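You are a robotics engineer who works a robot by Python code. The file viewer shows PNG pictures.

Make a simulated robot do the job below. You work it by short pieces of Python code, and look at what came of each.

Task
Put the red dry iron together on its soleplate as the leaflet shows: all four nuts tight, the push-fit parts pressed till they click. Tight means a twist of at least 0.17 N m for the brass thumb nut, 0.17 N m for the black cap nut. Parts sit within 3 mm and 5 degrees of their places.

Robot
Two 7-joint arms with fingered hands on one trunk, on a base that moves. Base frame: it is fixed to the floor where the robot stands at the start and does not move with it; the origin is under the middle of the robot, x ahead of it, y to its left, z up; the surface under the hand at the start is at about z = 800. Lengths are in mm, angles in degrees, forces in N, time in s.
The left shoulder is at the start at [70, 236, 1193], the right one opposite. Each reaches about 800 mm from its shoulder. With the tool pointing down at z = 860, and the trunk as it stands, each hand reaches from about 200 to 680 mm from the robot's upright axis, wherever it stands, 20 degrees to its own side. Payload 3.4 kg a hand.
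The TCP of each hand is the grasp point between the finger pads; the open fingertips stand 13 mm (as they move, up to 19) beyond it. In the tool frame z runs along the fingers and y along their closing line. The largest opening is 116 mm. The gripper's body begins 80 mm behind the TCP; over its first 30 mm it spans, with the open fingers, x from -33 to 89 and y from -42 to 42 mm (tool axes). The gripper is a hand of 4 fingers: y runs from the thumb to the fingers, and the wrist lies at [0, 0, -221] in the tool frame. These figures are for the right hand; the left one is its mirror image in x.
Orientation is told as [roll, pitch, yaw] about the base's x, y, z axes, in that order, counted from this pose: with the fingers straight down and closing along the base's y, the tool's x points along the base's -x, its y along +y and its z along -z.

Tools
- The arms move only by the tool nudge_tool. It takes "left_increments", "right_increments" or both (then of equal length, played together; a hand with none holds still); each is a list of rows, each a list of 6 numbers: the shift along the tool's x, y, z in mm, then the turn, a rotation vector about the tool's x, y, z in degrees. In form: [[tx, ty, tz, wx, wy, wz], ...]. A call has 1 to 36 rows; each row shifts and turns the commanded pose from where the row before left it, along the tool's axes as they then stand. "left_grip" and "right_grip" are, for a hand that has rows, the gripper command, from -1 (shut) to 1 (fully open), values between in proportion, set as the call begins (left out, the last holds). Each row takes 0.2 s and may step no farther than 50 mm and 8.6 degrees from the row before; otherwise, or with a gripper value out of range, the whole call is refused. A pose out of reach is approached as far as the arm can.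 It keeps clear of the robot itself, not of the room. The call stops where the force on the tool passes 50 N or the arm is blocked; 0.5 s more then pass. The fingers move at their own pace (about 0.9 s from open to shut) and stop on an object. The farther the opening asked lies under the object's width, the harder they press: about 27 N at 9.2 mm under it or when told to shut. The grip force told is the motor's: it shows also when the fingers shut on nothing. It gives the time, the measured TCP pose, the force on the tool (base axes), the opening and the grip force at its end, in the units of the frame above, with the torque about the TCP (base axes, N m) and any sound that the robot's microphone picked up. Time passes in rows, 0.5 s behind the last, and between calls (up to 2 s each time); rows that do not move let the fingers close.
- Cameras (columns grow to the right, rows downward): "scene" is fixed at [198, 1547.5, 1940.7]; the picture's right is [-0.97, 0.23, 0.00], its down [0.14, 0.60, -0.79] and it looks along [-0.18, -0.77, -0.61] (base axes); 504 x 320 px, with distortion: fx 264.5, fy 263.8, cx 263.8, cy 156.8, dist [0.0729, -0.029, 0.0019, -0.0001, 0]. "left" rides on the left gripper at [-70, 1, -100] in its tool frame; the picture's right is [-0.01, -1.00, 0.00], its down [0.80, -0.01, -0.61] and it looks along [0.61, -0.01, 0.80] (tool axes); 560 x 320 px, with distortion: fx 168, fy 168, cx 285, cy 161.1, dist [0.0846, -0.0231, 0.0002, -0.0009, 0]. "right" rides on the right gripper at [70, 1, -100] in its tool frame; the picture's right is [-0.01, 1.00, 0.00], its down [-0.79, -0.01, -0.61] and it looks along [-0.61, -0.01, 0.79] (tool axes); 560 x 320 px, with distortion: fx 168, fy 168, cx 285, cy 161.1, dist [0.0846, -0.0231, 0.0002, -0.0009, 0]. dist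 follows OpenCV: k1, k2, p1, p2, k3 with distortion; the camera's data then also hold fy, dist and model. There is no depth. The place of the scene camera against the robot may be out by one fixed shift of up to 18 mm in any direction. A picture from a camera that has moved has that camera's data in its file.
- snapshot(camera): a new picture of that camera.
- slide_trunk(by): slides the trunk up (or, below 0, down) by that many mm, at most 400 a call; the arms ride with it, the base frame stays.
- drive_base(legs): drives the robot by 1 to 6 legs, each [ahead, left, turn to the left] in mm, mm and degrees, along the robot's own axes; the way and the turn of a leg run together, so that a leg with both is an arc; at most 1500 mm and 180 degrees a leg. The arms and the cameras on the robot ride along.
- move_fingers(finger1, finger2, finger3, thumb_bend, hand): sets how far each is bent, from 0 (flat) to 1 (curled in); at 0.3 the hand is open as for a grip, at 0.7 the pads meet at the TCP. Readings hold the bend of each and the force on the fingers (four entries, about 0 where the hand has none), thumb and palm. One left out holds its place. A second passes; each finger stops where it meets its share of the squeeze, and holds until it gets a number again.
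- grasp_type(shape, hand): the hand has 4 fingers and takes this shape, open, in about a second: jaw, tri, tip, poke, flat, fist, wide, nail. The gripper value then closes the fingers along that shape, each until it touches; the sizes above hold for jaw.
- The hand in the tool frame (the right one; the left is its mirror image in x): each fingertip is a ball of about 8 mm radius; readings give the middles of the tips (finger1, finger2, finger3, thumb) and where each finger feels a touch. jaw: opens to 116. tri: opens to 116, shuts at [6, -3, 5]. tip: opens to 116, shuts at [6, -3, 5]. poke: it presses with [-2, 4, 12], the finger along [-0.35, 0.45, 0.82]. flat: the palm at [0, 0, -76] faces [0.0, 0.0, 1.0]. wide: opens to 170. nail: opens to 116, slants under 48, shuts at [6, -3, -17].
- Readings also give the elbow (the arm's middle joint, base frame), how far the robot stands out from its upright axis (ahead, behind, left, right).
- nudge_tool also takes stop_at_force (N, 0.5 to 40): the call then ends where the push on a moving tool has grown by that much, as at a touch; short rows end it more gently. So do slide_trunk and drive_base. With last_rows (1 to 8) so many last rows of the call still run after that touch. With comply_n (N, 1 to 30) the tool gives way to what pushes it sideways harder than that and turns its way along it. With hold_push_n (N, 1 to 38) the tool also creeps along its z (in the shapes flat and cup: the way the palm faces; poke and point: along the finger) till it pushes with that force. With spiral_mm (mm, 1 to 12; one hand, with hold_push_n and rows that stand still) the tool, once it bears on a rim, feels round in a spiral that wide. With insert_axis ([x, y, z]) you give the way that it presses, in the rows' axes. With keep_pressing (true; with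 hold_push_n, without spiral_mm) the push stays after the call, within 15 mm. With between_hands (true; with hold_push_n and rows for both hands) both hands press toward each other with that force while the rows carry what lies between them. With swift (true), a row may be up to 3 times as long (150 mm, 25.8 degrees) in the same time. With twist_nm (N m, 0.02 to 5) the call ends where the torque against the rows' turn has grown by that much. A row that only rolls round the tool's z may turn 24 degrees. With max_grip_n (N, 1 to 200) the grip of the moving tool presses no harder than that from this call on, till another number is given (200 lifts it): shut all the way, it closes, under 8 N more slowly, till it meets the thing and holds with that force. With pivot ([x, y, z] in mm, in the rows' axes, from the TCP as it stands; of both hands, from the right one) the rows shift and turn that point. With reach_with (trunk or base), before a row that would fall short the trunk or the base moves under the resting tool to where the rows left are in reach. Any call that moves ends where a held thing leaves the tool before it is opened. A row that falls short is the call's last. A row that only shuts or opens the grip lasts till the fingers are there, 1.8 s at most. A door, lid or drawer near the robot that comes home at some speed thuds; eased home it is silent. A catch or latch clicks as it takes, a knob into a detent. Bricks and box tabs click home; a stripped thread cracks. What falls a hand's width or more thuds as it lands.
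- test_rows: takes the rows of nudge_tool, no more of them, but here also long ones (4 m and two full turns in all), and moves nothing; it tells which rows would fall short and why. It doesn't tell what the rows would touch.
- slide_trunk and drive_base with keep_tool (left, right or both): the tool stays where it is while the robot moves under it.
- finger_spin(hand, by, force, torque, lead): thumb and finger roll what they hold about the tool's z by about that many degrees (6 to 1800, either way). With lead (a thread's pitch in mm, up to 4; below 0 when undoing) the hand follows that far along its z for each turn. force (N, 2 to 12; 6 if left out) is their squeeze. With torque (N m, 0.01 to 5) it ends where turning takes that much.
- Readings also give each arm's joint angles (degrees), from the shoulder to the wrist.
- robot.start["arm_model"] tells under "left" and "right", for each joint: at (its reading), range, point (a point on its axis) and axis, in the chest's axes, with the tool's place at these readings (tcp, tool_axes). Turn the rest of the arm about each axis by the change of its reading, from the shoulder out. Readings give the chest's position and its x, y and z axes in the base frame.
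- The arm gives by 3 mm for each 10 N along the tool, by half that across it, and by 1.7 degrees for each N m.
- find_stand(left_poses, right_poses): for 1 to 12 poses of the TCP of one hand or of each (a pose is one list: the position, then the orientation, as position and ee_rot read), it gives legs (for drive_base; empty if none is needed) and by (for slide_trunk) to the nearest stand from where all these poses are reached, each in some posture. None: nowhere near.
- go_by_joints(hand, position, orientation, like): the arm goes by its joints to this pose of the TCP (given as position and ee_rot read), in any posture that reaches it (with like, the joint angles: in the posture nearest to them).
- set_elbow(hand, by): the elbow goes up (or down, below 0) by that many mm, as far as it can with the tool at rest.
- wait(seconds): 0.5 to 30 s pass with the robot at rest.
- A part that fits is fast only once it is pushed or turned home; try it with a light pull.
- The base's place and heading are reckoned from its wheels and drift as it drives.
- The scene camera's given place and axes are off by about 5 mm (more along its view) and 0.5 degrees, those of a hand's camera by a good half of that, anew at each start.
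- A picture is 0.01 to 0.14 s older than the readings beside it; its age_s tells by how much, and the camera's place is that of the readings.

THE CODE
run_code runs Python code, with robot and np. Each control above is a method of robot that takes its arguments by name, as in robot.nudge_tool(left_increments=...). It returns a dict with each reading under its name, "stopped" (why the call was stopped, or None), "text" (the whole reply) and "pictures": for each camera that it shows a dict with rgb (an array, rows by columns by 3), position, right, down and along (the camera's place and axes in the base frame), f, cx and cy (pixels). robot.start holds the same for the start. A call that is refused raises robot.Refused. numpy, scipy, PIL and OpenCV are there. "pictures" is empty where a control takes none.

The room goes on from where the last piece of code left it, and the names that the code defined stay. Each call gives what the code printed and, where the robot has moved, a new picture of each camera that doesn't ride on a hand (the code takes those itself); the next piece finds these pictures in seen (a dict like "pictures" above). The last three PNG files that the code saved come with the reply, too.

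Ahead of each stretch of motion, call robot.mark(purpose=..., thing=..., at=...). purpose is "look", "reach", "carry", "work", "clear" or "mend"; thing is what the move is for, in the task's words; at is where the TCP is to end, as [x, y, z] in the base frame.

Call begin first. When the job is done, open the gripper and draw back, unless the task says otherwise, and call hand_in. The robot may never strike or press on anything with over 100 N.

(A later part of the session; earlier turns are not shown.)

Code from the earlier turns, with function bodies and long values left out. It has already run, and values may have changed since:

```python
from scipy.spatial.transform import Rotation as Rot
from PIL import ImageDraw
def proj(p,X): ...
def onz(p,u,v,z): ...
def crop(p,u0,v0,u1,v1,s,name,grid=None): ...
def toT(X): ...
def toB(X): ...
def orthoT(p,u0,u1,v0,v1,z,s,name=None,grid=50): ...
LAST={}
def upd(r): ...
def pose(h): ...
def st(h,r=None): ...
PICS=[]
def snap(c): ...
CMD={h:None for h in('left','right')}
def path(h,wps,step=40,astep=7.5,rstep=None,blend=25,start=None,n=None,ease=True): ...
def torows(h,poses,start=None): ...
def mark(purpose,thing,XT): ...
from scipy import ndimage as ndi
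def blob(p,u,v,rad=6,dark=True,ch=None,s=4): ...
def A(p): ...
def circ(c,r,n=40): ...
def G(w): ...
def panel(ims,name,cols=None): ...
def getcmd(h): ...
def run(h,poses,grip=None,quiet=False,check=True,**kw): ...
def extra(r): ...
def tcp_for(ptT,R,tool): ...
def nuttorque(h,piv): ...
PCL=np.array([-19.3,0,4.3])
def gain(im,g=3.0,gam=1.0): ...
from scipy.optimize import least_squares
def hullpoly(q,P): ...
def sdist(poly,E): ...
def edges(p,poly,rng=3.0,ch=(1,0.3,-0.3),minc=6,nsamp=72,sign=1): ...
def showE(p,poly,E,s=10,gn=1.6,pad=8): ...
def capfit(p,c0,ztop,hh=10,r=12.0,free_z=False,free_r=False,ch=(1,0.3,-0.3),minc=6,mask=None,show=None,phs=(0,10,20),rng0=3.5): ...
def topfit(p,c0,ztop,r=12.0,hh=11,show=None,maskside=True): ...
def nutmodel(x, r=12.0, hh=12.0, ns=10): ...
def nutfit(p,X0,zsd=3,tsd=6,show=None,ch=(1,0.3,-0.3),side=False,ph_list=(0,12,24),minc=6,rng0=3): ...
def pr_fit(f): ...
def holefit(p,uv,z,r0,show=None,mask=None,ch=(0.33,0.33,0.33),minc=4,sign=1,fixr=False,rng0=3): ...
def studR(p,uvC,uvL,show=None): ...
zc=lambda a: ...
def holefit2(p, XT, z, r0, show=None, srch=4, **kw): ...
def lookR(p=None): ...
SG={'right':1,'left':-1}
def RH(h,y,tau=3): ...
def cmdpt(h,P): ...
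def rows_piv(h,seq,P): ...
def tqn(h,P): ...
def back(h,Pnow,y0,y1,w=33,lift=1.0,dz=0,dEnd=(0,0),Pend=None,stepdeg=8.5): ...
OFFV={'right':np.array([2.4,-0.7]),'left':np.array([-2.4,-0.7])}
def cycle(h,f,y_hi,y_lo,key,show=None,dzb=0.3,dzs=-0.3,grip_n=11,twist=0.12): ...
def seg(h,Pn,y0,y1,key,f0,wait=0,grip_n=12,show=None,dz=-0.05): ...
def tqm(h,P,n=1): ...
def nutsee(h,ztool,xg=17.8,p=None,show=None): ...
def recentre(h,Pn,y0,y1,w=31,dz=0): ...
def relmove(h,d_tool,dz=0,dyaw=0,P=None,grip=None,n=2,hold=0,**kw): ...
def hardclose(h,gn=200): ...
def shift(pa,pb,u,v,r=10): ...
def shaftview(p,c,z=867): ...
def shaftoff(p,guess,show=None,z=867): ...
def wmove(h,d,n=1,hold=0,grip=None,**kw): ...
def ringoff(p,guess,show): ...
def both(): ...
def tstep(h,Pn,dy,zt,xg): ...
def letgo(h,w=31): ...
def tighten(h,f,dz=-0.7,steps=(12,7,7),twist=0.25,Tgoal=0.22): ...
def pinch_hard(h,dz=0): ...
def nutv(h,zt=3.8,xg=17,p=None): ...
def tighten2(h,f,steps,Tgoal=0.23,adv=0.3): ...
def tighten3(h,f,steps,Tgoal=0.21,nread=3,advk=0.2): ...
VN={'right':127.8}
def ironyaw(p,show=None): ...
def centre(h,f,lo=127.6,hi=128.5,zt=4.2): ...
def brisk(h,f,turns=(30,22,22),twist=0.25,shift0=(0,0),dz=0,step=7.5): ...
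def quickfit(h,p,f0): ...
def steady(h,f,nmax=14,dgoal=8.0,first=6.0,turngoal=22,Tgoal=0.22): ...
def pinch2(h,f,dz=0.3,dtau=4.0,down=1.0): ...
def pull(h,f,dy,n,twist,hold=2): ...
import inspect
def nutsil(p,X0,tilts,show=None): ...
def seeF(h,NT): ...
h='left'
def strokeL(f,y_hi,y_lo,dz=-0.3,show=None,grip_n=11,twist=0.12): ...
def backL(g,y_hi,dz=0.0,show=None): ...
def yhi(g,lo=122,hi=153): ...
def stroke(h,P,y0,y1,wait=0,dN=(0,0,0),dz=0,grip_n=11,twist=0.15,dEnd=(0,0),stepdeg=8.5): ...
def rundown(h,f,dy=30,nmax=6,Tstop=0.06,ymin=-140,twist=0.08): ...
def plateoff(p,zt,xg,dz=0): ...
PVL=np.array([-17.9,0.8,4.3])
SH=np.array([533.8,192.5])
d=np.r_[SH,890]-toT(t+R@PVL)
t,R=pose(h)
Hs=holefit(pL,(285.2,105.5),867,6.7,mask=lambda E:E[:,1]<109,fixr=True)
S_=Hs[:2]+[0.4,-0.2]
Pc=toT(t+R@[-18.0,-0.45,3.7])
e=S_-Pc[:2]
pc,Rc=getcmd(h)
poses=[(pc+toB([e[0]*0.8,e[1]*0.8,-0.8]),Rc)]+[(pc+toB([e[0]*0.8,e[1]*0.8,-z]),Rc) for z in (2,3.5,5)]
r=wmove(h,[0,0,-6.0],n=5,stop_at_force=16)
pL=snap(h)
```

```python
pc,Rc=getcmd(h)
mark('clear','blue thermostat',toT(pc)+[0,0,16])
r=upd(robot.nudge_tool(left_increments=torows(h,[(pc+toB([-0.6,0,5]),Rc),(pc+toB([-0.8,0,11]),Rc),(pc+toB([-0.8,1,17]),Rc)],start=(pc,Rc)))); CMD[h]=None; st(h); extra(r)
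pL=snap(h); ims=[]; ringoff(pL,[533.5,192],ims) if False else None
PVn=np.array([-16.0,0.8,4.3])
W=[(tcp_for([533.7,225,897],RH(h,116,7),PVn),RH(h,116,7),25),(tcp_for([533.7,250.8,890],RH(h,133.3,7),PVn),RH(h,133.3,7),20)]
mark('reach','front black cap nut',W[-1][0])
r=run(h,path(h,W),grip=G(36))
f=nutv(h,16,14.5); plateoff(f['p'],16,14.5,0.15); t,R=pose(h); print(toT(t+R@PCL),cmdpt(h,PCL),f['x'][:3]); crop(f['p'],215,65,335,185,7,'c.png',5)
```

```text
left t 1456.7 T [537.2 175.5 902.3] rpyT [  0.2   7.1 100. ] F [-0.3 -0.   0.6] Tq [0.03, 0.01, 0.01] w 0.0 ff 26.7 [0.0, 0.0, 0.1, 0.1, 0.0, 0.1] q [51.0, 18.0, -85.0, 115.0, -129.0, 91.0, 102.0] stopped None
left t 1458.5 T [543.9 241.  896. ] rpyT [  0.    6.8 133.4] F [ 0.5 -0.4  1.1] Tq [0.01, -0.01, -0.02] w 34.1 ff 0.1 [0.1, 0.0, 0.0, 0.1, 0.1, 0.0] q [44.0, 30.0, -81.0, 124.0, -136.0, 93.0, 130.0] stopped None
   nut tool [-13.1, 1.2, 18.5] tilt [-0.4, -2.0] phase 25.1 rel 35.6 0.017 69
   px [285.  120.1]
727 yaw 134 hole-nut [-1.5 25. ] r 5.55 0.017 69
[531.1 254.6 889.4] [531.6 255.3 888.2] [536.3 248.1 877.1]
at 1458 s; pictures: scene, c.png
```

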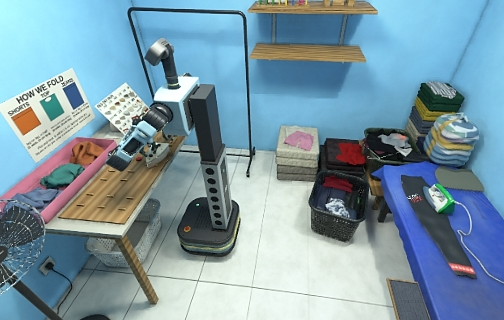

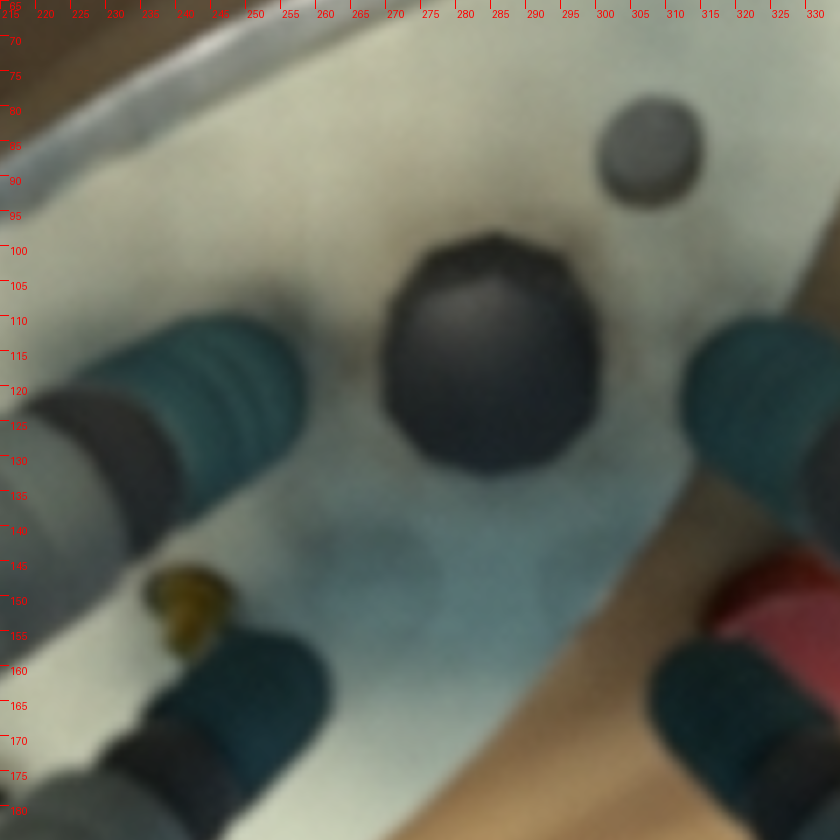

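```python
mark('reach','front black cap nut',toT(pose(h)[0])+[2,-2,-10.5])
pc,Rc=getcmd(h); d=Rc@np.array([3.0,0.6,0]); d[2]=0
poses=[(pc+d*0.7+[0,0,-3],Rc),(pc+d+[0,0,-7],Rc),(pc+d+[0,0,-9.8],Rc)]
r=upd(robot.nudge_tool(left_increments=torows(h,poses,start=(pc,Rc)))); CMD[h]=None; st(h); extra(r)
f=nutv(h,7,14.8); t,R=pose(h); print(toT(t+R@PCL),cmdpt(h,PCL),f['x'][:3])
def pinch2(h,f,dz=0.3,dtau=4.0,down=1.0,sp=0.6):
    Rt=pose(h)[1]; d=(Rt.T@[0,0,dz]).tolist()
    r=upd(robot.nudge_tool(**{h+'_increments':[d+[0,0,0]]+[[0]*6]*7,h+'_grip':-1},max_grip_n=200)); extra(r); st(h)
    for i in range(2):
        if min(LAST[h+'_finger forces'][0],LAST[h+'_finger forces'][4])<19: r=upd(robot.wait(seconds=0.6)); extra(r); st(h)
    r=upd(robot.move_fingers(finger2=sp,finger3=sp,hand=h)); extra(r); st(h); f=quickfit(h,snap(h),f); print(f['uv'],round(f['rel'],1),f['top_tool'])
    if abs(f['uv'][1]-VN[h])<2.8:
        P=np.array([19.2*SG[h],0,4.3]); pc,Rc=getcmd(h); N0_=toT(pc+Rc@P); dx=toT(Rc@[(VN[h]-f['uv'][1])*0.72*0.7*SG[h],0,0]); dx[2]=-down
        seq=[(N0_+dx*k/3,Rc@Rot.from_euler('y',SG[h]*dtau*k/3,degrees=True).as_matrix()) for k in (1,2,3)]
        r=upd(robot.nudge_tool(**{h+'_increments':rows_piv(h,seq,P)})); CMD[h]=None; extra(r); st(h); f=quickfit(h,snap(h),f); print(f['uv'],round(f['rel'],1),f['top_tool'],LAST[h+'_fingertips'])
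    return f
```

```text
left t 1459.5 T [545.6 237.8 886.1] rpyT [ -0.1   6.8 133.4] F [ 0.2 -0.2  0.4] Tq [-0.02, -0.01, -0.02] w 34.1 ff 0.0 [0.1, 0.1, 0.0, 0.0, 0.0, 0.1] q [44.0, 30.0, -81.0, 122.0, -136.0, 92.0, 130.0] stopped None
   nut tool [-14.7, 1.5, 7.3] tilt [-0.8, -1.3] phase 22.5 rel 33.0 0.015 74
   px [284.6 124.6]
[532.8 251.4 879.5] [533.1 252.7 878.5] [535.9 249.  876.8]
at 1459 s; pictures: scene
```

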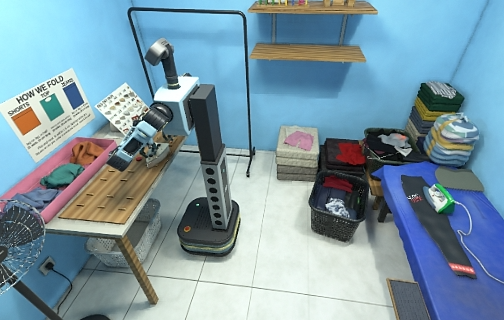

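```python
mark('work','front black cap nut',toT(pose(h)[0]))
f['rel']=(f['x'][5]-f['yaw']+12)%36-12
f=pinch2(h,f,dz=-0.3,down=1.0)
t,R=pose(h); print(toT(t+R@PCL),cmdpt(h,PCL),nuttorque(h,np.r_[f['top_tool'][:2]+OFFV[h],4.3])); plateoff(f['p'],5.5,15.5,0.15); crop(f['p'],215,65,335,185,7,'c.png',5)
```

```text
left t 1461.6 T [545.3 239.2 885.2] rpyT [  0.    6.8 133.4] F [0.2 2.  0. ] Tq [-0.04, 0.0, -0.02] w 12.1 ff 15.9 [13.8, 0.0, 0.0, 0.0, 14.8, 0.1] q [44.0, 30.0, -82.0, 122.0, -137.0, 92.0, 130.0] stopped None
left t 1462.2 T [545.5 239.1 885.2] rpyT [  0.    6.8 133.3] F [-0.4  1.6  0.2] Tq [0.01, 0.01, -0.02] w 12.1 ff 15.4 [13.8, 0.0, 0.1, 0.0, 14.8, 0.0] q [44.0, 30.0, -82.0, 122.0, -136.0, 92.0, 130.0] stopped None
left t 1462.9 T [545.4 239.4 884.8] rpyT [  0.1   6.9 133.3] F [-0.1  0.6 -0.3] Tq [-0.07, -0.03, -0.05] w 11.9 ff 24.6 [19.4, 0.0, 0.1, 0.1, 20.2, 0.0] q [44.0, 30.0, -82.0, 122.0, -137.0, 91.0, 130.0] stopped None
left t 1464.1 T [545.4 239.3 884.9] rpyT [ -0.    6.9 133.4] F [-0.8  2.8 -0.6] Tq [0.0, -0.04, -0.01] w 17.1 ff 19.7 [19.0, 0.1, 0.0, 0.0, 20.4, 0.1] q [44.0, 30.0, -82.0, 122.0, -137.0, 92.0, 130.0] stopped None
[284.4 127.7] -0.8 [-12.5   1.6   6.9]
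left t 1465.8 T [545.9 239.5 882. ] rpyT [ -0.3   2.7 133.4] F [-3.2  3.8  0.5] Tq [0.04, -0.01, -0.03] w 16.9 ff 20.2 [20.2, 0.0, 0.1, 0.0, 20.7, 0.1] q [45.0, 27.0, -81.0, 118.0, -133.0, 95.0, 129.0] stopped None
[284.1 128.5] -0.5 [-12.7   1.8   5.4] [[-19.2, 16.6, 3.9], [19.5, 23.1, 4.2], [19.3, -23.0, 4.7], [-19.2, -14.9, 4.0]]
[532.9 253.4 876.8] [534.  251.5 877.2] -0.021
730 yaw 133 hole-nut [-1.  25.1] r 5.62 0.015 67
at 1466 s; pictures: scene, c.png
```

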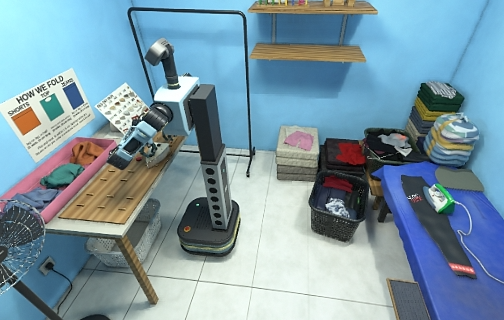

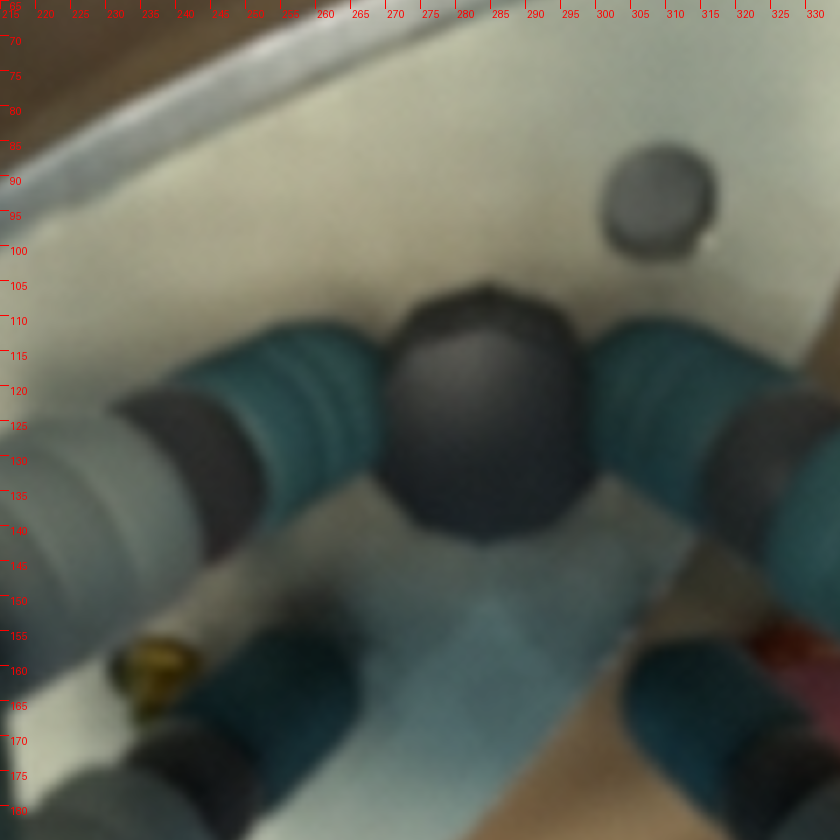

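```python
def effv(h,f):
    pc,Rc=getcmd(h); t,R=pose(h); P=np.array([19.2*SG[h],0,4.3]); e=R.T@((pc+Rc@P)-(t+R@P))
    ev=f['uv'][1]+e[0]*SG[h]/0.72; print('   slack',e.round(2),'eff v',round(ev,1)); return ev
pc,Rc=getcmd(h); P=np.array([-19.2,0,4.3]); N0_=pc+Rc@P; R2=RH(h,132.6,7); N1=N0_+Rc@[0.3,0.9,0]; N1[2]=878.5
rows=[[0.]*6]+torows(h,[((N0_+N1)/2+[0,0,0.3]-RH(h,133,5)@P,RH(h,133,5)),(N1-R2@P,R2)],start=(pc,Rc))
r=upd(robot.nudge_tool(left_increments=rows+[[0.]*6],left_grip=G(34))); CMD[h]=None; st(h); extra(r)
f=nutv(h,7,14.5); ev=effv(h,f); t,R=pose(h); print(toT(t+R@PCL),cmdpt(h,PCL))
```

```text
left t 1467.6 T [545.6 236.8 885. ] rpyT [  0.2   6.9 132.8] F [ 0.4 -0.1 -0.3] Tq [0.01, -0.02, 0.03] w 35.2 ff 0.1 [0.0, 0.0, 0.0, 0.0, 0.0, 0.0] q [44.0, 30.0, -81.0, 122.0, -136.0, 91.0, 129.0] stopped None
   nut tool [-14.4, -0.1, 7.5] tilt [0.2, -2.5] phase 25.6 rel 0.6 0.014 73
   px [286.9 125. ]
   slack [ 0.4 -0.5  0.1] eff v 124.4
[532.9 250.5 878.4] [533.6 250.5 878.3]
at 1468 s; pictures: scene
```

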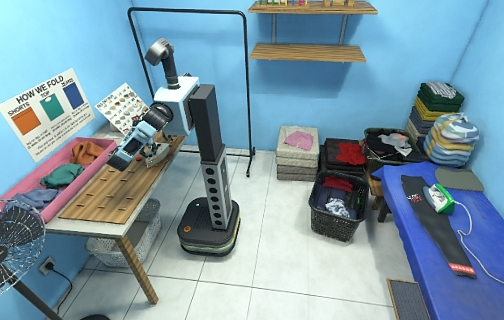

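```python
f['rel']=(f['x'][5]-f['yaw']+12)%36-12
f=pinch2(h,f,dz=0.0,down=0.9,sp=0.62)
t,R=pose(h); print(toT(t+R@PCL),cmdpt(h,PCL),nuttorque(h,np.r_[f['top_tool'][:2]+OFFV[h],4.3])); plateoff(f['p'],5.5,15.5,0.15); crop(f['p'],215,65,335,185,7,'c.png',5)
```

```text
left t 1469.9 T [545.3 237.9 883. ] rpyT [  0.2   6.9 132.8] F [-2.9  1.7 -0.4] Tq [-0.05, 0.01, -0.01] w 15.5 ff 27.1 [24.6, 0.0, 0.0, 0.1, 24.6, 0.1] q [44.0, 30.0, -81.0, 122.0, -136.0, 91.0, 129.0] stopped None
left t 1470.8 T [544.4 237.8 884.7] rpyT [  0.2   6.9 132.8] F [-4.2  1.9 -0.2] Tq [-0.04, 0.0, 0.0] w 17.3 ff 23.5 [24.4, 0.0, 0.1, 0.0, 23.1, 0.1] q [44.0, 30.0, -81.0, 122.0, -136.0, 91.0, 129.0] stopped None
[287.3 127.6] 1.3 [-12.8  -0.4   6.5]
left t 1472.1 T [545.3 237.8 883.3] rpyT [  0.3   2.9 132.7] F [-4.5  2.9  0.1] Tq [-0.03, -0.0, 0.04] w 16.7 ff 23.9 [24.8, 0.1, 0.1, 0.0, 23.2, 0.1] q [45.0, 27.0, -81.0, 118.0, -133.0, 94.0, 128.0] stopped None
[287.2 128. ] 2.6 [-13.2  -0.3   5.1] [[-19.2, 15.2, 3.7], [19.1, 19.9, 5.1], [18.8, -19.0, 4.5], [-19.4, -16.9, 2.2]]
[532.4 251.8 878. ] [534.8 249.9 877.3] 0.015
733 yaw 133 hole-nut [-0.7 24.9] r 5.52 0.016 75
at 1472 s; pictures: scene, c.png
```

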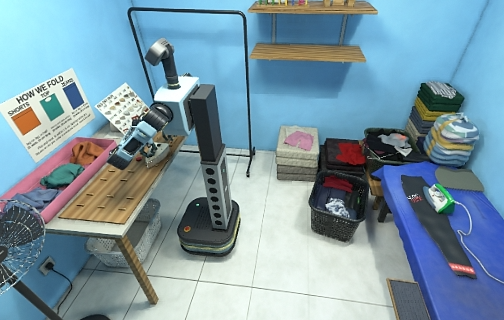

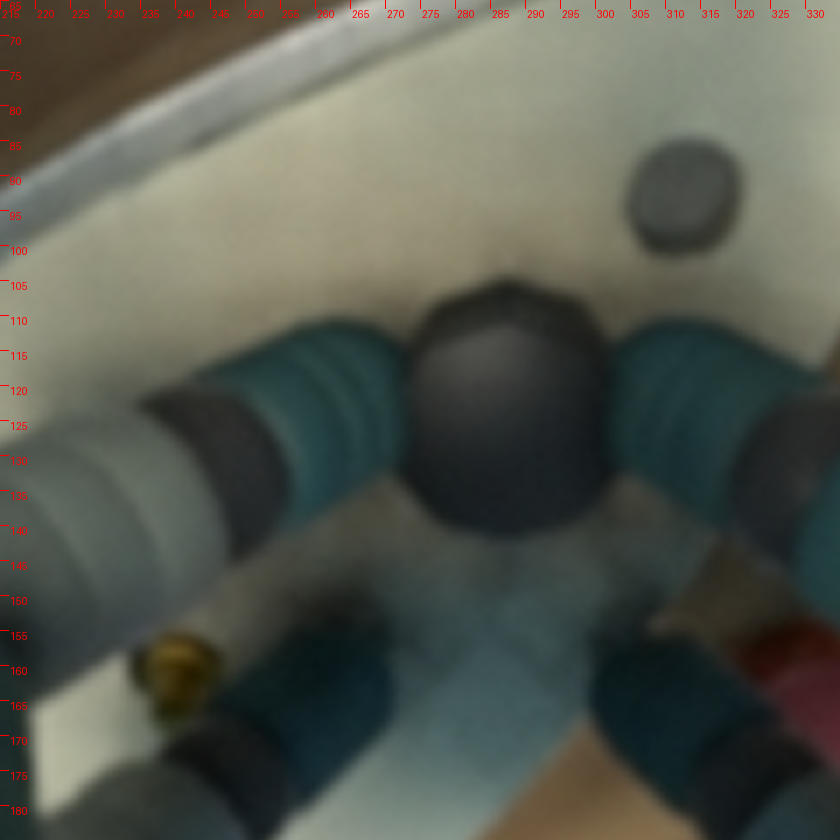

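```python
TH_={'F':21.0}
def turnsteps(h,f,key,dy,nmax,goal=-1e9,relmax=13,Fmax=9,n=3,hold=1):
    for i in range(nmax):
        pc,Rc=getcmd(h); Pn=np.r_[f['top_tool'][:2]+OFFV[h],4.3]; F=np.array(LAST[h+'_force']); Ft=Rc.T@F
        off=(f['uv'][1]-VN[h])*0.72*(-SG[h])          # nut offset along tool x
        want=-np.clip(off*3.2,-6,6)                     # force on the hand that leans toward the centre
        sh=Rc@np.array([np.clip((Ft[0]-want)*0.1,-0.4,0.4),np.clip(Ft[1]*0.1,-0.4,0.4),0]); sh[2]=np.clip((F[2]-0.3)*0.08,-0.1,0.3); poses=[]
        for k in range(1,n+1):
            Rn_=Rot.from_euler('z',-dy*k/n,degrees=True).as_matrix()@Rc; poses.append((pc+Rc@Pn-Rn_@Pn+sh*k/n,Rn_))
        poses+=[(poses[-1][0],Rot.from_euler('z',-0.15*(k+1),degrees=True).as_matrix()@poses[-1][1]) for k in range(hold)]
        r=upd(robot.nudge_tool(**{h+'_increments':torows(h,poses,start=(pc,Rc))})); CMD[h]=None; T0=nuttorque(h,Pn); extra(r); F=np.array(LAST[h+'_force'])
        ph=f['x'][5]; f=quickfit(h,snap(h),f); d=(f['x'][5]-ph+dy/2+18)%36-18-dy/2; TH_[key]+=d; t,R=pose(h)
        print(LAST['clock'],'yaw',round(f['yaw'],1),'T',T0,'rel',round(f['rel'],1),'theta',round(TH_[key],1),'uv',f['uv'].round(1),'F',np.round(R.T@F,1).tolist(),[LAST[h+'_finger forces'][k] for k in (0,4)],'z',toT(t+R@Pn)[2].round(1),f['n'],r['stopped'])
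        if r['stopped'] or abs(f['uv'][1]-VN[h])>3.9 or np.hypot(*F[:2])>Fmax or 'heard' in r['text'] or TH_[key]<goal or f['rel']>relmax: break
    return f
f=turnsteps(h,f,'F',12,4,goal=-22)
```

```text
1473.3 yaw 121.0 T 0.051 rel 3.0 theta 9.5 uv [287.3 127.9] F [-7.1, 2.8, -0.7] [25.6, 23.5] z 877.0 73 None
1474.4 yaw 109.0 T 0.07 rel 2.4 theta -3.1 uv [286.9 127.9] F [-7.8, 3.5, -0.6] [25.7, 24.0] z 877.2 66 None
1475.5 yaw 97.1 T 0.128 rel 4.7 theta -12.7 uv [286.9 128.3] F [-5.7, 3.2, -0.5] [26.3, 23.7] z 876.7 66 None
1476.7 yaw 84.8 T 0.128 rel 4.1 theta -25.5 uv [286.7 128.6] F [-2.9, 5.6, -0.4] [27.1, 22.9] z 877.5 61 None
at 1477 s; pictures: scene
```

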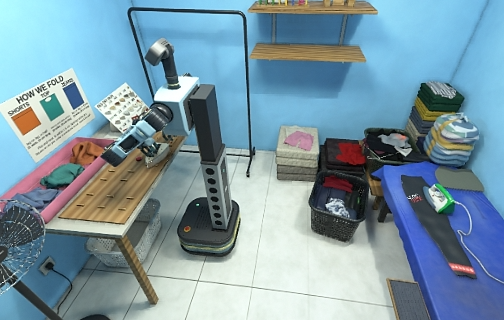

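```python
src=inspect.getsource(turnsteps).replace("np.clip((Ft[0]-want)*0.1,-0.4,0.4),np.clip(Ft[1]*0.1,-0.4,0.4)","np.clip((Ft[0]-want)*0.2,-0.8,0.8),np.clip(Ft[1]*0.2,-1.1,1.1)")
exec(src)
f=turnsteps(h,f,'F',8,5,goal=-58,relmax=11)
```

```text
1477.9 yaw 76.6 T 0.174 rel 4.9 theta -33.0 uv [286.8 128.8] F [-3.8, 4.6, 0.1] [27.2, 24.0] z 877.2 60 None
1478.9 yaw 68.7 T 0.178 rel 5.2 theta -40.6 uv [287.2 129. ] F [-4.2, 3.6, -1.6] [26.6, 24.6] z 876.5 54 None
1480.0 yaw 60.7 T 0.214 rel 7.4 theta -46.4 uv [286.9 128.4] F [-6.1, 6.0, -0.4] [27.7, 25.0] z 877.2 49 None
1481.1 yaw 52.2 T 0.192 rel 13.2 theta -49.0 uv [286.8 127.8] F [-5.0, 3.1, -1.3] [26.9, 25.4] z 878.0 41 None
at 1481 s; pictures: scene
```

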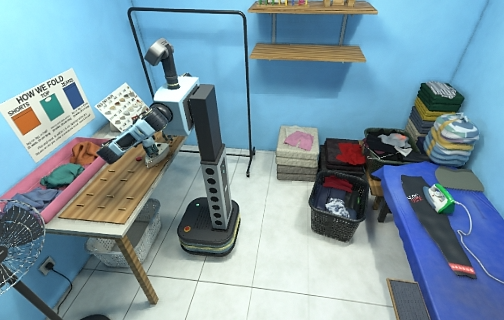

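```python
f=turnsteps(h,f,'F',9,3,goal=-62,relmax=99,n=2); print(LAST['left_touch']); gain(crop(f['p'],235,75,335,185,7,None,5),2.2,0.8).save('c.png')
```

```text
1482.0 yaw 43.3 T 0.208 rel 19.1 theta -52.2 uv [287.2 126.5] F [-0.8, 2.9, 0.6] [24.2, 23.0] z 877.2 41 None
1483.2 yaw 33.8 T 0.235 rel -6.2 theta -50.9 uv [287.3 125.8] F [1.4, 3.1, 0.0] [25.6, 23.5] z 876.9 39 None
1484.4 yaw 24.6 T 0.261 rel 0.3 theta -53.6 uv [287.1 123.2] F [2.2, 2.7, 0.4] [27.4, 23.3] z 877.4 39 None
[[-19.0, 10.8, 2.3], None, None, [-20.5, -12.9, 3.0]]
at 1484 s; pictures: scene, c.png
```

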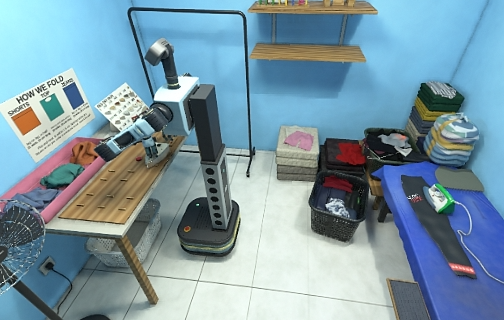

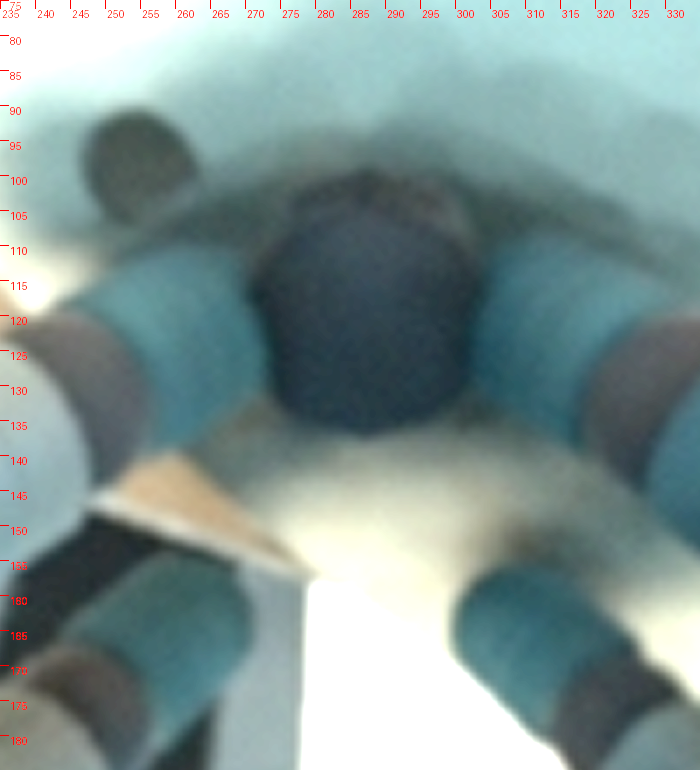

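```python
mark('clear','front black cap nut',toT(pose(h)[0])+[0,0,18])
r=upd(robot.nudge_tool(left_increments=[[0.]*6,[0.]*6,[0,0,-4,0,0,0],[0,0,-12,0,0,0]],left_grip=G(34))); CMD[h]=None; st(h); extra(r)
pL=snap(h); pR4=snap('right'); q=A(pR4); Hr=holefit2(pR4,[531,109],867,5.6,srch=6); Hl=holefit2(pR4,Hr[:2]+[-32,55.5],867,4.3); best=None
for dv in (-1.5,0,1.5):
    n_=nutfit(pR4,[Hr[0]+0.3,Hr[1]+26.5+dv,879],ch=(.3,.4,.3),zsd=1,tsd=1,side=True)
    if best is None or n_['score']<best['score']: best=n_
N_=toT(onz(q,*proj(q,toB(best['x'][:3])),879)); print('rear hole',Hr,'lamp hole',Hl,'nut',N_,best['x'].round(1),'plate angle',np.degrees(np.arctan2(*(Hl-Hr)[1::-1])),blob(pR4,300.5,107,12,dark=False,ch=(1,0,-1)))
ims=[]
try: ringoff(pL,[533.5,192],ims); 
except Exception as e: print(e)
ims.append(gain(crop(pL,255,65,385,185,3.5,None,10),1.6,0.8)); panel(ims,'P.png')
```

```text
left t 1486.4 T [519.2 242.1 898.3] rpyT [-0.1  3.1 24.1] F [0.8 0.1 0.3] Tq [-0.01, 0.02, 0.0] w 32.7 ff 0.1 [0.0, 0.1, 0.0, 0.0, 0.0, 0.1] q [63.0, 28.0, -96.0, 122.0, -118.0, 86.0, 30.0] stopped None
rear hole [529.7 108.9   5.6] lamp hole [498.  164.6   4.5] nut [530.3 135.5 879. ] [530.8 133.5 881.1  -0.3  -0.5  12.6] plate angle 119.59239548541827 (299.686590539089, 108.27274500772081)
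hole [534.2 197.3  10. ] shaft off 2.5 2.5
at 1486 s; pictures: scene, P.png
```

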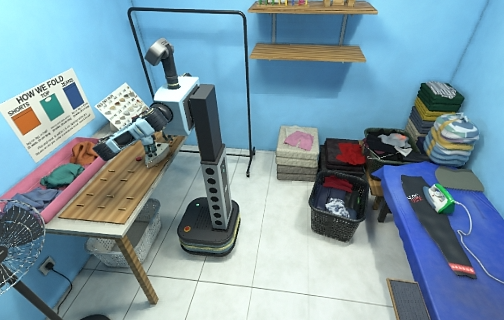

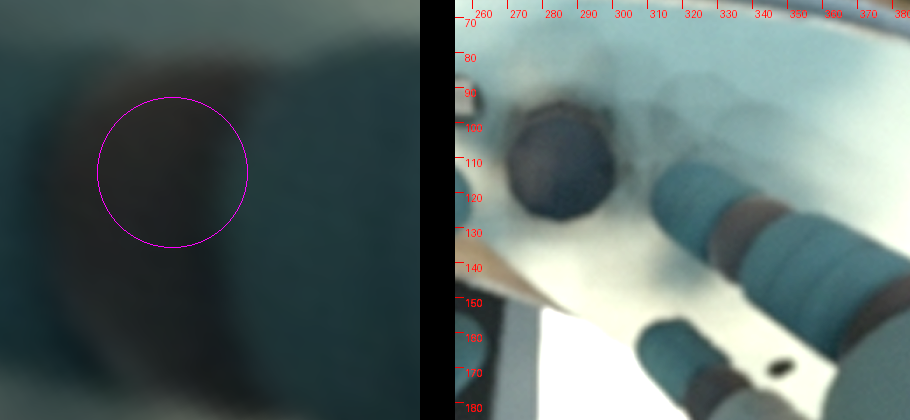

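```python
print(PICS[300].keys()); print({k:v for k,v in PICS[300].items() if k not in('rgb','tcp')})
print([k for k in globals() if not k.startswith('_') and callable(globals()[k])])
L=[]
for p in PICS[150:450]:
    if p.get('cam') in('left','right'):
        q=A(p); Xb=toB([527,180,835]); d=np.linalg.norm(np.array(q['position'])-Xb); uv=proj(q,Xb)
        if not np.isnan(uv).any() and 40<uv[0]<520 and 10<uv[1]<200 and d<190: L.append(p['id'])
print(L)
sel=L[::max(1,len(L)//24)][:24]; ims=[]
for i in sel:
    im=gain(orthoT(A(PICS[i]),490,565,100,250,835,2,None,25),1.5,0.85); ImageDraw.Draw(im).text((2,138),str(i),fill=(255,255,0)); ims.append(im)
panel(ims,'P.png',cols=6)
```

```text
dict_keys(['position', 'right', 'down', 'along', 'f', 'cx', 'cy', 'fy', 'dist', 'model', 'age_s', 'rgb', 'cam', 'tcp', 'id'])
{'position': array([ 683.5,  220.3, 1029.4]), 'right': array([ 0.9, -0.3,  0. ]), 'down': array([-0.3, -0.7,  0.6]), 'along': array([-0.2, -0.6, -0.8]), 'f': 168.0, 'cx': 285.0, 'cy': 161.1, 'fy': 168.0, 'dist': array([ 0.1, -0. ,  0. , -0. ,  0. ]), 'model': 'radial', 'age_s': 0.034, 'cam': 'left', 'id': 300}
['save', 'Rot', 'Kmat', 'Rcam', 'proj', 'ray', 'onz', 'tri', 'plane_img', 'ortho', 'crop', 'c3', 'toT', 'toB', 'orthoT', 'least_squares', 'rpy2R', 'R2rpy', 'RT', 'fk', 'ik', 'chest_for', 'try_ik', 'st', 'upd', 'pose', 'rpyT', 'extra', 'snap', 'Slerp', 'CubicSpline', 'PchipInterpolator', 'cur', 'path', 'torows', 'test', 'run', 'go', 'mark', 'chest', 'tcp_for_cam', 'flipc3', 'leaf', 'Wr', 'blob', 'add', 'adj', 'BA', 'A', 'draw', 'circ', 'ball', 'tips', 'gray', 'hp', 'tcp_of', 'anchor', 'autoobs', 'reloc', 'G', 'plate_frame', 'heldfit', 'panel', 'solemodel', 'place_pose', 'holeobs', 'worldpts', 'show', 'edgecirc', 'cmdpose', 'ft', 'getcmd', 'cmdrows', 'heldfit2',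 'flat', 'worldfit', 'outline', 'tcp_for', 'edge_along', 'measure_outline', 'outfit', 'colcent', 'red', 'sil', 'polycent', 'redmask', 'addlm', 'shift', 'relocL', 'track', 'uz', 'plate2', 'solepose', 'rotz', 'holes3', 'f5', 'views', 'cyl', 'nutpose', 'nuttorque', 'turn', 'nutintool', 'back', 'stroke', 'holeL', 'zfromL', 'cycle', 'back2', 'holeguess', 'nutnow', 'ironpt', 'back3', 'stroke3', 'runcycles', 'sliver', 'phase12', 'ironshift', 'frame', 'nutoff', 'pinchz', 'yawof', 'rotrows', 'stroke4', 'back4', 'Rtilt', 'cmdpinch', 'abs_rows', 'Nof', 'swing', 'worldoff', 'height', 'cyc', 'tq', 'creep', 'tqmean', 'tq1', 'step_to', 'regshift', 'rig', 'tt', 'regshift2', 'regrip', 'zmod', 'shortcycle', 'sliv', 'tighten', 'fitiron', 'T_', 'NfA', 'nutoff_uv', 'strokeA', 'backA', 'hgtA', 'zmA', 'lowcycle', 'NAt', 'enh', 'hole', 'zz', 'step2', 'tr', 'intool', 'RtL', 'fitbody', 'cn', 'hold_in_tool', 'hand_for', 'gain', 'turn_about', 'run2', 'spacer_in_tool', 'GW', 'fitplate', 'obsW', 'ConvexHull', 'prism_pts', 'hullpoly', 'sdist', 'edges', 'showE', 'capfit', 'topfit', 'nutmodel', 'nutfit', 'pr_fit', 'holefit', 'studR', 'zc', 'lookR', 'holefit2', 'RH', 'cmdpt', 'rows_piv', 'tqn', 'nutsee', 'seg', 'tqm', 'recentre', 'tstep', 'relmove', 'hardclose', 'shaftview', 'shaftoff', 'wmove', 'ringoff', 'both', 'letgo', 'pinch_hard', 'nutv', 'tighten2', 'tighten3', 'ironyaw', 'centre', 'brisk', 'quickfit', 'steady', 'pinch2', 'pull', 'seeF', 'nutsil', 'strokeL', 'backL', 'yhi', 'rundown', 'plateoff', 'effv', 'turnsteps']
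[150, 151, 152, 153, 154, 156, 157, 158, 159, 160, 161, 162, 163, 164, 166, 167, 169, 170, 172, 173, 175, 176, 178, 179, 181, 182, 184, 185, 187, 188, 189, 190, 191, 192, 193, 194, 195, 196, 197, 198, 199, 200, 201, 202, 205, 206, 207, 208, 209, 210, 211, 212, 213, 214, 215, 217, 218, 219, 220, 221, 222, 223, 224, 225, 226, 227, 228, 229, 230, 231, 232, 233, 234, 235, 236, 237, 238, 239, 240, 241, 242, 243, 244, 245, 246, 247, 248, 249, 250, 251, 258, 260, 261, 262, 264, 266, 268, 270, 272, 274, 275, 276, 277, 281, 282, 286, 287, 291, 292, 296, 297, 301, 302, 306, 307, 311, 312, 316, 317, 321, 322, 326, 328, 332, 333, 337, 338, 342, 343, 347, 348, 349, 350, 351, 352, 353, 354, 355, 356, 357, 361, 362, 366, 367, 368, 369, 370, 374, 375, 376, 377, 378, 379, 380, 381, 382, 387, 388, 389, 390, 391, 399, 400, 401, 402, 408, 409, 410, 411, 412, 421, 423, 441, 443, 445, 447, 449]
at 1486 s; pictures: P.png
```

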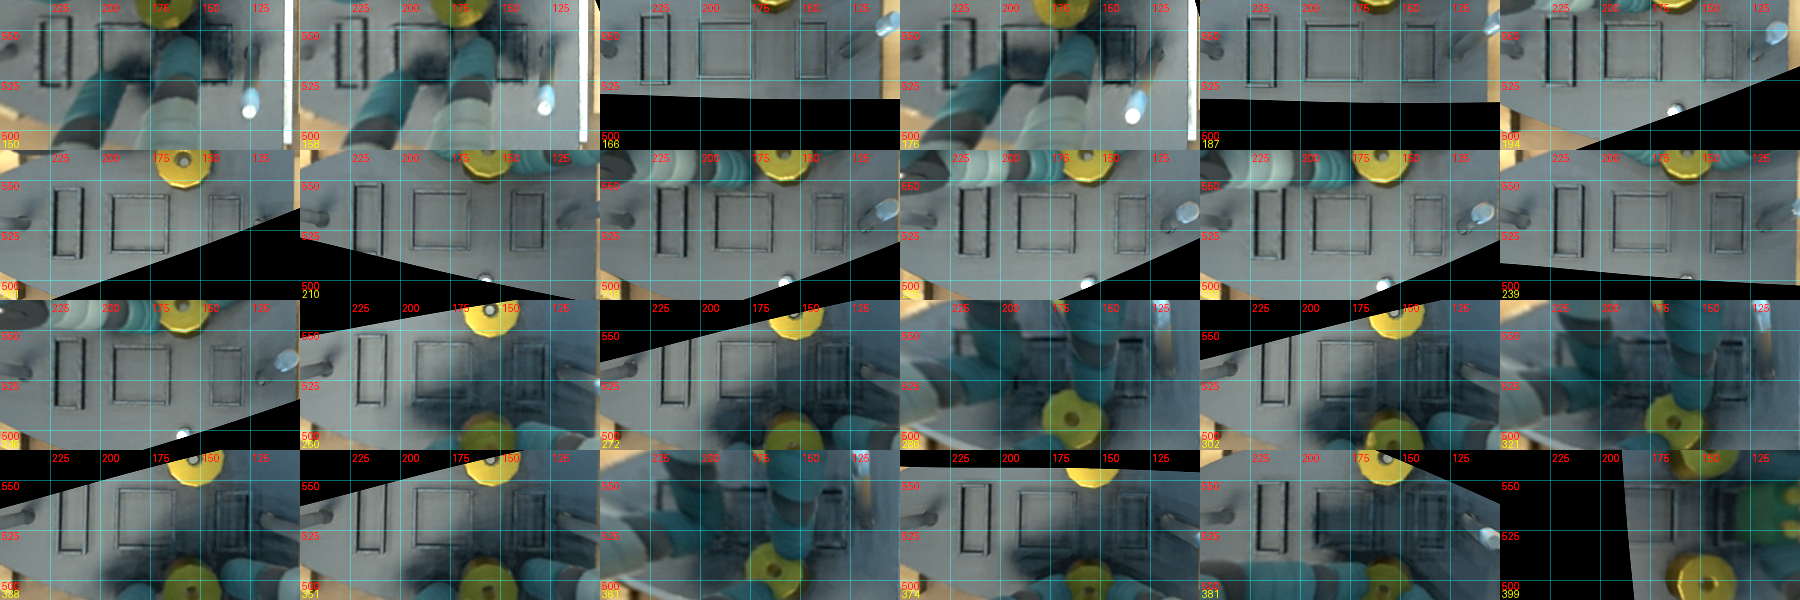

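```python
def brassfit(p,c0,ztop=836,r=13.5,hh=8,N=12,show=None):
    q=A(p); best=None
    def verts(x):
        a=np.radians(x[2]+360/N*np.arange(N)); top=np.c_[x[0]+x[3]*np.cos(a),x[1]+x[3]*np.sin(a),np.full(N,ztop)]
        return np.r_[top,top-[0,0,hh]]
    # colour centroid as a start
    uv=proj(q,toB([c0[0],c0[1],ztop-hh/2])); a=p['rgb'].astype(float); y=((a[...,0]+a[...,1])/2-a[...,2])/(a.sum(2)/3+10)
    lab,n=ndi.label(y>0.62); u0,v0=int(round(uv[0])),int(round(uv[1])); win=lab[max(0,v0-8):v0+9,max(0,u0-8):u0+9]; ids=[i for i in np.unique(win) if i]
    if not ids: return None
    k=max(ids,key=lambda i:(win==i).sum()); m=ndi.binary_fill_holes(lab==k); vv,uu=np.nonzero(m); c=toT(onz(q,uu.mean(),vv.mean(),ztop-hh/2))
    for ph in (0,10,20):
        x=np.r_[c[:2],ph,r]
        try:
            for it in range(4):
                E,W=edges(p,hullpoly(q,verts(x)),rng=2.5 if it<2 else 1.5,ch=(.5,.5,-1),minc=5,nsamp=96,sign=-1)
                x=least_squares(lambda x:np.r_[sdist(hullpoly(q,verts(x)),E),0.05*(x[3]-r)],x,loss='cauchy',f_scale=0.2).x
        except Exception: continue
        cst=np.mean(np.log1p((sdist(hullpoly(q,verts(x)),E)/0.2)**2))
        if best is None or cst<best[0]: best=(cst,x,E)
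    if best is None: return None
    if show is not None: show.append(showE(p,hullpoly(q,verts(best[1])),best[2],gn=1.2,pad=3).resize((225,225)))
    return best[0],best[1],len(best[2])
ims=[]
for p in PICS[247:452]:
    if p.get('cam') not in('left','right'): continue
    q=A(p); Xb=toB([559,157,834]); d=np.linalg.norm(np.array(q['position'])-Xb); uv=proj(q,Xb)
    if np.isnan(uv).any() or not(30<uv[0]<530 and 28<uv[1]<230 and d<230): continue
    sh=[]; o=brassfit(p,[559,157],show=sh)
    if o and o[2]>70 and o[0]<0.8 and abs(o[1][3]-13.5)<2:
        print(p['id'],p['cam'],round(d),'c',round(o[0],2),o[1][:2].round(1),'ph',round(o[1][2]%30,1),'r',round(o[1][3],1),o[2],toT(p['position']).round()); ImageDraw.Draw(sh[0]).text((2,210),str(p['id']),fill=(255,255,0)); ims+=sh
panel(ims[::max(1,len(ims)//32+1)],'P.png',cols=8)
```

```text
412 left 195 c 0.43 [563.5 150.2] ph 5.8 r 12.7 78 [ 506.  221. 1009.]
428 left 183 c 0.26 [563.1 157.2] ph 8.6 r 13.4 96 [ 533.  167. 1012.]
430 left 174 c 0.3 [563.4 156.9] ph 8.0 r 13.4 96 [ 531.  172. 1003.]
432 left 158 c 0.41 [562.5 157.1] ph 7.5 r 13.6 96 [530. 172. 986.]
434 left 181 c 0.28 [564.1 157.2] ph 7.5 r 13.3 96 [ 530.  172. 1010.]
at 1486 s; pictures: P.png
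```

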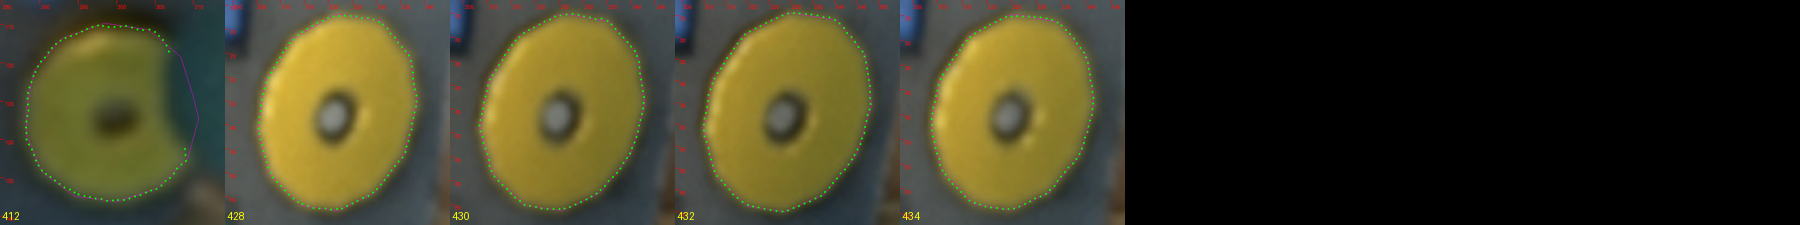

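```python
def brassfit2(p,c0,ztop=836,r=13.4,hh=8,N=12,show=None):
    q=A(p); best=None; g=p['rgb'].astype(float)@np.array([.5,.5,-1])
    def verts(x):
        a=np.radians(x[2]+360/N*np.arange(N)); top=np.c_[x[0]+x[3]*np.cos(a),x[1]+x[3]*np.sin(a),np.full(N,ztop)]
        return np.r_[top,top-[0,0,hh]]
    bs=None
    for du in np.arange(-8,8.1,1):
        for dv in np.arange(-12,12.1,1):
            c=[c0[0]+du,c0[1]+dv,ztop-2]; wi=proj(q,toB(circ(c,r-2,24))); wo=proj(q,toB(circ(c,r+3,24)))
            if np.isnan(wi).any() or np.isnan(wo).any(): continue
            ok=(wo[:,1]>1)&(wi[:,1]>1)&(wo[:,0]>1)&(wo[:,0]<558)
            if ok.sum()<11: continue
            s=(ndi.map_coordinates(g,[wi[ok,1],wi[ok,0]],order=1)-ndi.map_coordinates(g,[wo[ok,1],wo[ok,0]],order=1)).sum()
            if bs is None or s>bs[0]: bs=(s,c)
    if bs is None: return None
    for ph in (0,10,20):
        x=np.r_[bs[1][:2],ph,r]
        try:
            for it in range(4):
                E,W=edges(p,hullpoly(q,verts(x)),rng=2.5 if it<2 else 1.5,ch=(.5,.5,-1),minc=5,nsamp=120,sign=-1); E=E[(E[:,1]>2.5)&(E[:,0]>2.5)&(E[:,0]<556)]
                x=least_squares(lambda x:np.r_[sdist(hullpoly(q,verts(x)),E),0.1*(x[3]-r)],x,loss='cauchy',f_scale=0.2).x
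        except Exception: continue
        cst=np.mean(np.log1p((sdist(hullpoly(q,verts(x)),E)/0.2)**2))
        if best is None or cst<best[0]: best=(cst,x,E)
    if best is None: return None
    if show is not None: show.append(showE(p,hullpoly(q,verts(best[1])),best[2],gn=1.2,pad=3).resize((225,225)))
    return best[0],best[1],len(best[2])
ims=[]
for p in PICS[240:452]:
    if p.get('cam') not in('left','right'): continue
    q=A(p); Xb=toB([560,157,834]); d=np.linalg.norm(np.array(q['position'])-Xb); uv=proj(q,Xb)
    if np.isnan(uv).any() or not(10<uv[0]<550 and 2<uv[1]<200 and d<200): continue
    sh=[]; o=brassfit2(p,[560,157],show=sh)
    if o and o[2]>55 and o[0]<0.6:
        print(p['id'],p['cam'],round(d),'c',round(o[0],2),o[1][:2].round(1),'ph',round(o[1][2]%30,1),'r',round(o[1][3],1),o[2],toT(p['position']).round()); ImageDraw.Draw(sh[0]).text((2,210),str(p['id']),fill=(255,255,0)); ims+=sh
panel(ims[::len(ims)//32+1],'P.png',cols=8)
```

```text
258 right 131 c 0.31 [559.  155.3] ph 28.2 r 13.7 62 [551. 172. 966.]
260 right 129 c 0.28 [560.5 154.7] ph 28.2 r 13.9 61 [553. 169. 965.]
261 right 122 c 0.37 [559.  154.3] ph 27.2 r 14.0 64 [553. 169. 958.]
355 right 113 c 0.53 [560.9 157.6] ph 4.7 r 13.8 56 [549. 139. 948.]
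387 right 162 c 0.31 [562.2 152.8] ph 6.8 r 13.4 57 [532. 163. 996.]
391 right 170 c 0.33 [562.4 153. ] ph 6.3 r 13.5 74 [ 529.  159. 1004.]
398 left 141 c 0.54 [565.6 147.4] ph 6.0 r 14.5 71 [523. 223. 951.]
399 left 124 c 0.6 [566.  146.4] ph 4.8 r 14.7 74 [525. 223. 931.]
412 left 195 c 0.45 [563.5 150.2] ph 4.2 r 12.7 98 [ 506.  221. 1009.]
428 left 183 c 0.26 [563.1 157.2] ph 8.7 r 13.4 120 [ 533.  167. 1012.]
430 left 174 c 0.3 [563.4 156.9] ph 8.0 r 13.4 120 [ 531.  172. 1003.]
432 left 158 c 0.4 [562.5 157.1] ph 7.3 r 13.6 120 [530. 172. 986.]
434 left 181 c 0.27 [564.1 157.2] ph 8.4 r 13.3 120 [ 530.  172. 1010.]
at 1486 s; pictures: P.png
```

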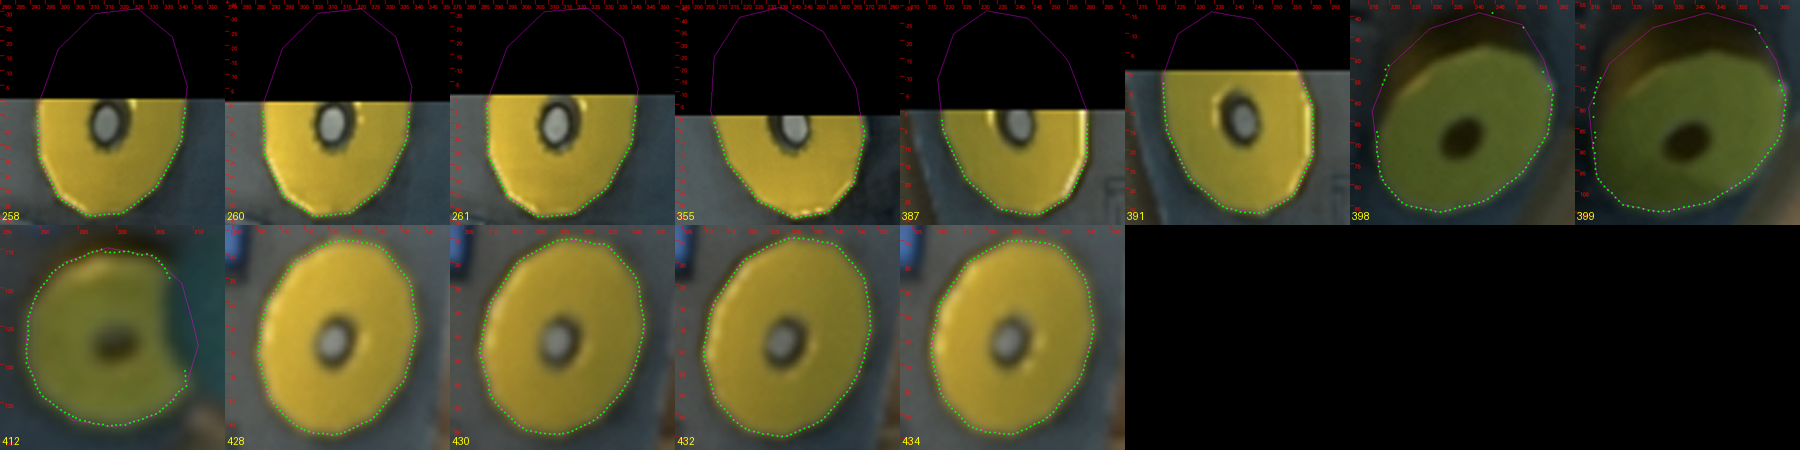

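```python
import linecache,re
keys=sorted([k for k in linecache.cache if re.fullmatch(r'code\d+',k)],key=lambda s:int(s[4:]))
src={int(k[4:]):''.join(linecache.cache[k][2]) for k in keys}
def avgsnap(c,n=10):
    ps=[robot.snapshot(camera=c)['pictures'][c] for _ in range(n)]; p=dict(ps[0]); p['rgbf']=np.mean([x['rgb'].astype(np.float32) for x in ps],0); p['rgb']=p['rgbf']; p['cam']=c; p['tcp']=pose(c); p['id']=-1; p['t']=LAST['clock']
    p['noise']=float(np.std(ps[0]['rgb'].astype(float)-ps[1]['rgb'])); return p
CR=[(avgsnap('left'),avgsnap('right'))]; print(CR[0][0]['noise'],CR[0][1]['noise'])
r=upd(robot.wait(seconds=30)); extra(r); print(LAST['clock'])
CR.append((avgsnap('left'),avgsnap('right')))
def rotreg(p0,p1,c,z,rad=14.5):
    # rigid 2-D registration of the nut's top, and of the plate round it, in the plane z (same camera data for both)
    q=dict(p0); s=12; out=[]
    def ort(p):
        g=np.arange(-rad-3,rad+3.01,1/s); UU,VV=np.meshgrid(g,g,indexing='ij'); w=proj(q,toB(np.c_[c[0]+UU.ravel(),c[1]+VV.ravel(),np.full(UU.size,z)]))
        a=np.log(p['rgbf'].mean(2)+8); return ndi.map_coordinates(a,[w[:,1],w[:,0]],order=3).reshape(UU.shape),UU,VV
    a,UU,VV=ort(p0); b,_,_=ort(p1); rr=np.hypot(UU,VV); m=(rr>9.5)&(rr<rad); bs=ndi.spline_filter(b)
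    def res(x):
        an=np.radians(x[2]); u=UU[m]*np.cos(an)-VV[m]*np.sin(an)+x[0]; v=UU[m]*np.sin(an)+VV[m]*np.cos(an)+x[1]
        return (ndi.map_coordinates(bs,[(u+rad+3)*s,(v+rad+3)*s],prefilter=False)*x[3]+x[4]-a[m])[::7]
    return least_squares(res,[0,0,0,1,0]).x[:3]
for k,c0 in ((0,None),(1,None)):
    pass
fl=nutsee('left',18,xg=17,p=pL); cF=toT(onz(CR[0][0],*proj(A(pL),toB(fl['x'][:3])),879)); cR=toT(onz(CR[0][1],*proj(A(pR4),toB(best['x'][:3])),879)) if isinstance(best,dict) else None
print(cF,cR)
print('front',rotreg(CR[0][0],CR[1][0],cF,879).round(3)); print('rear',rotreg(CR[0][1],CR[1][1],cR,879).round(3))
```

```text
3.7781679049180643 1.514569579957426
1516.4
   nut tool [-15.4, 1.3, 22.4] tilt [0.1, -1.2] phase 25.6 rel 1.6 0.016 48
[538.3 252.8 879. ] [532.9 137.8 879. ]
front [-0.3 -0.2 -0.3]
rear [-0.  -0.1 -0. ]
at 1516 s; pictures: scene
```

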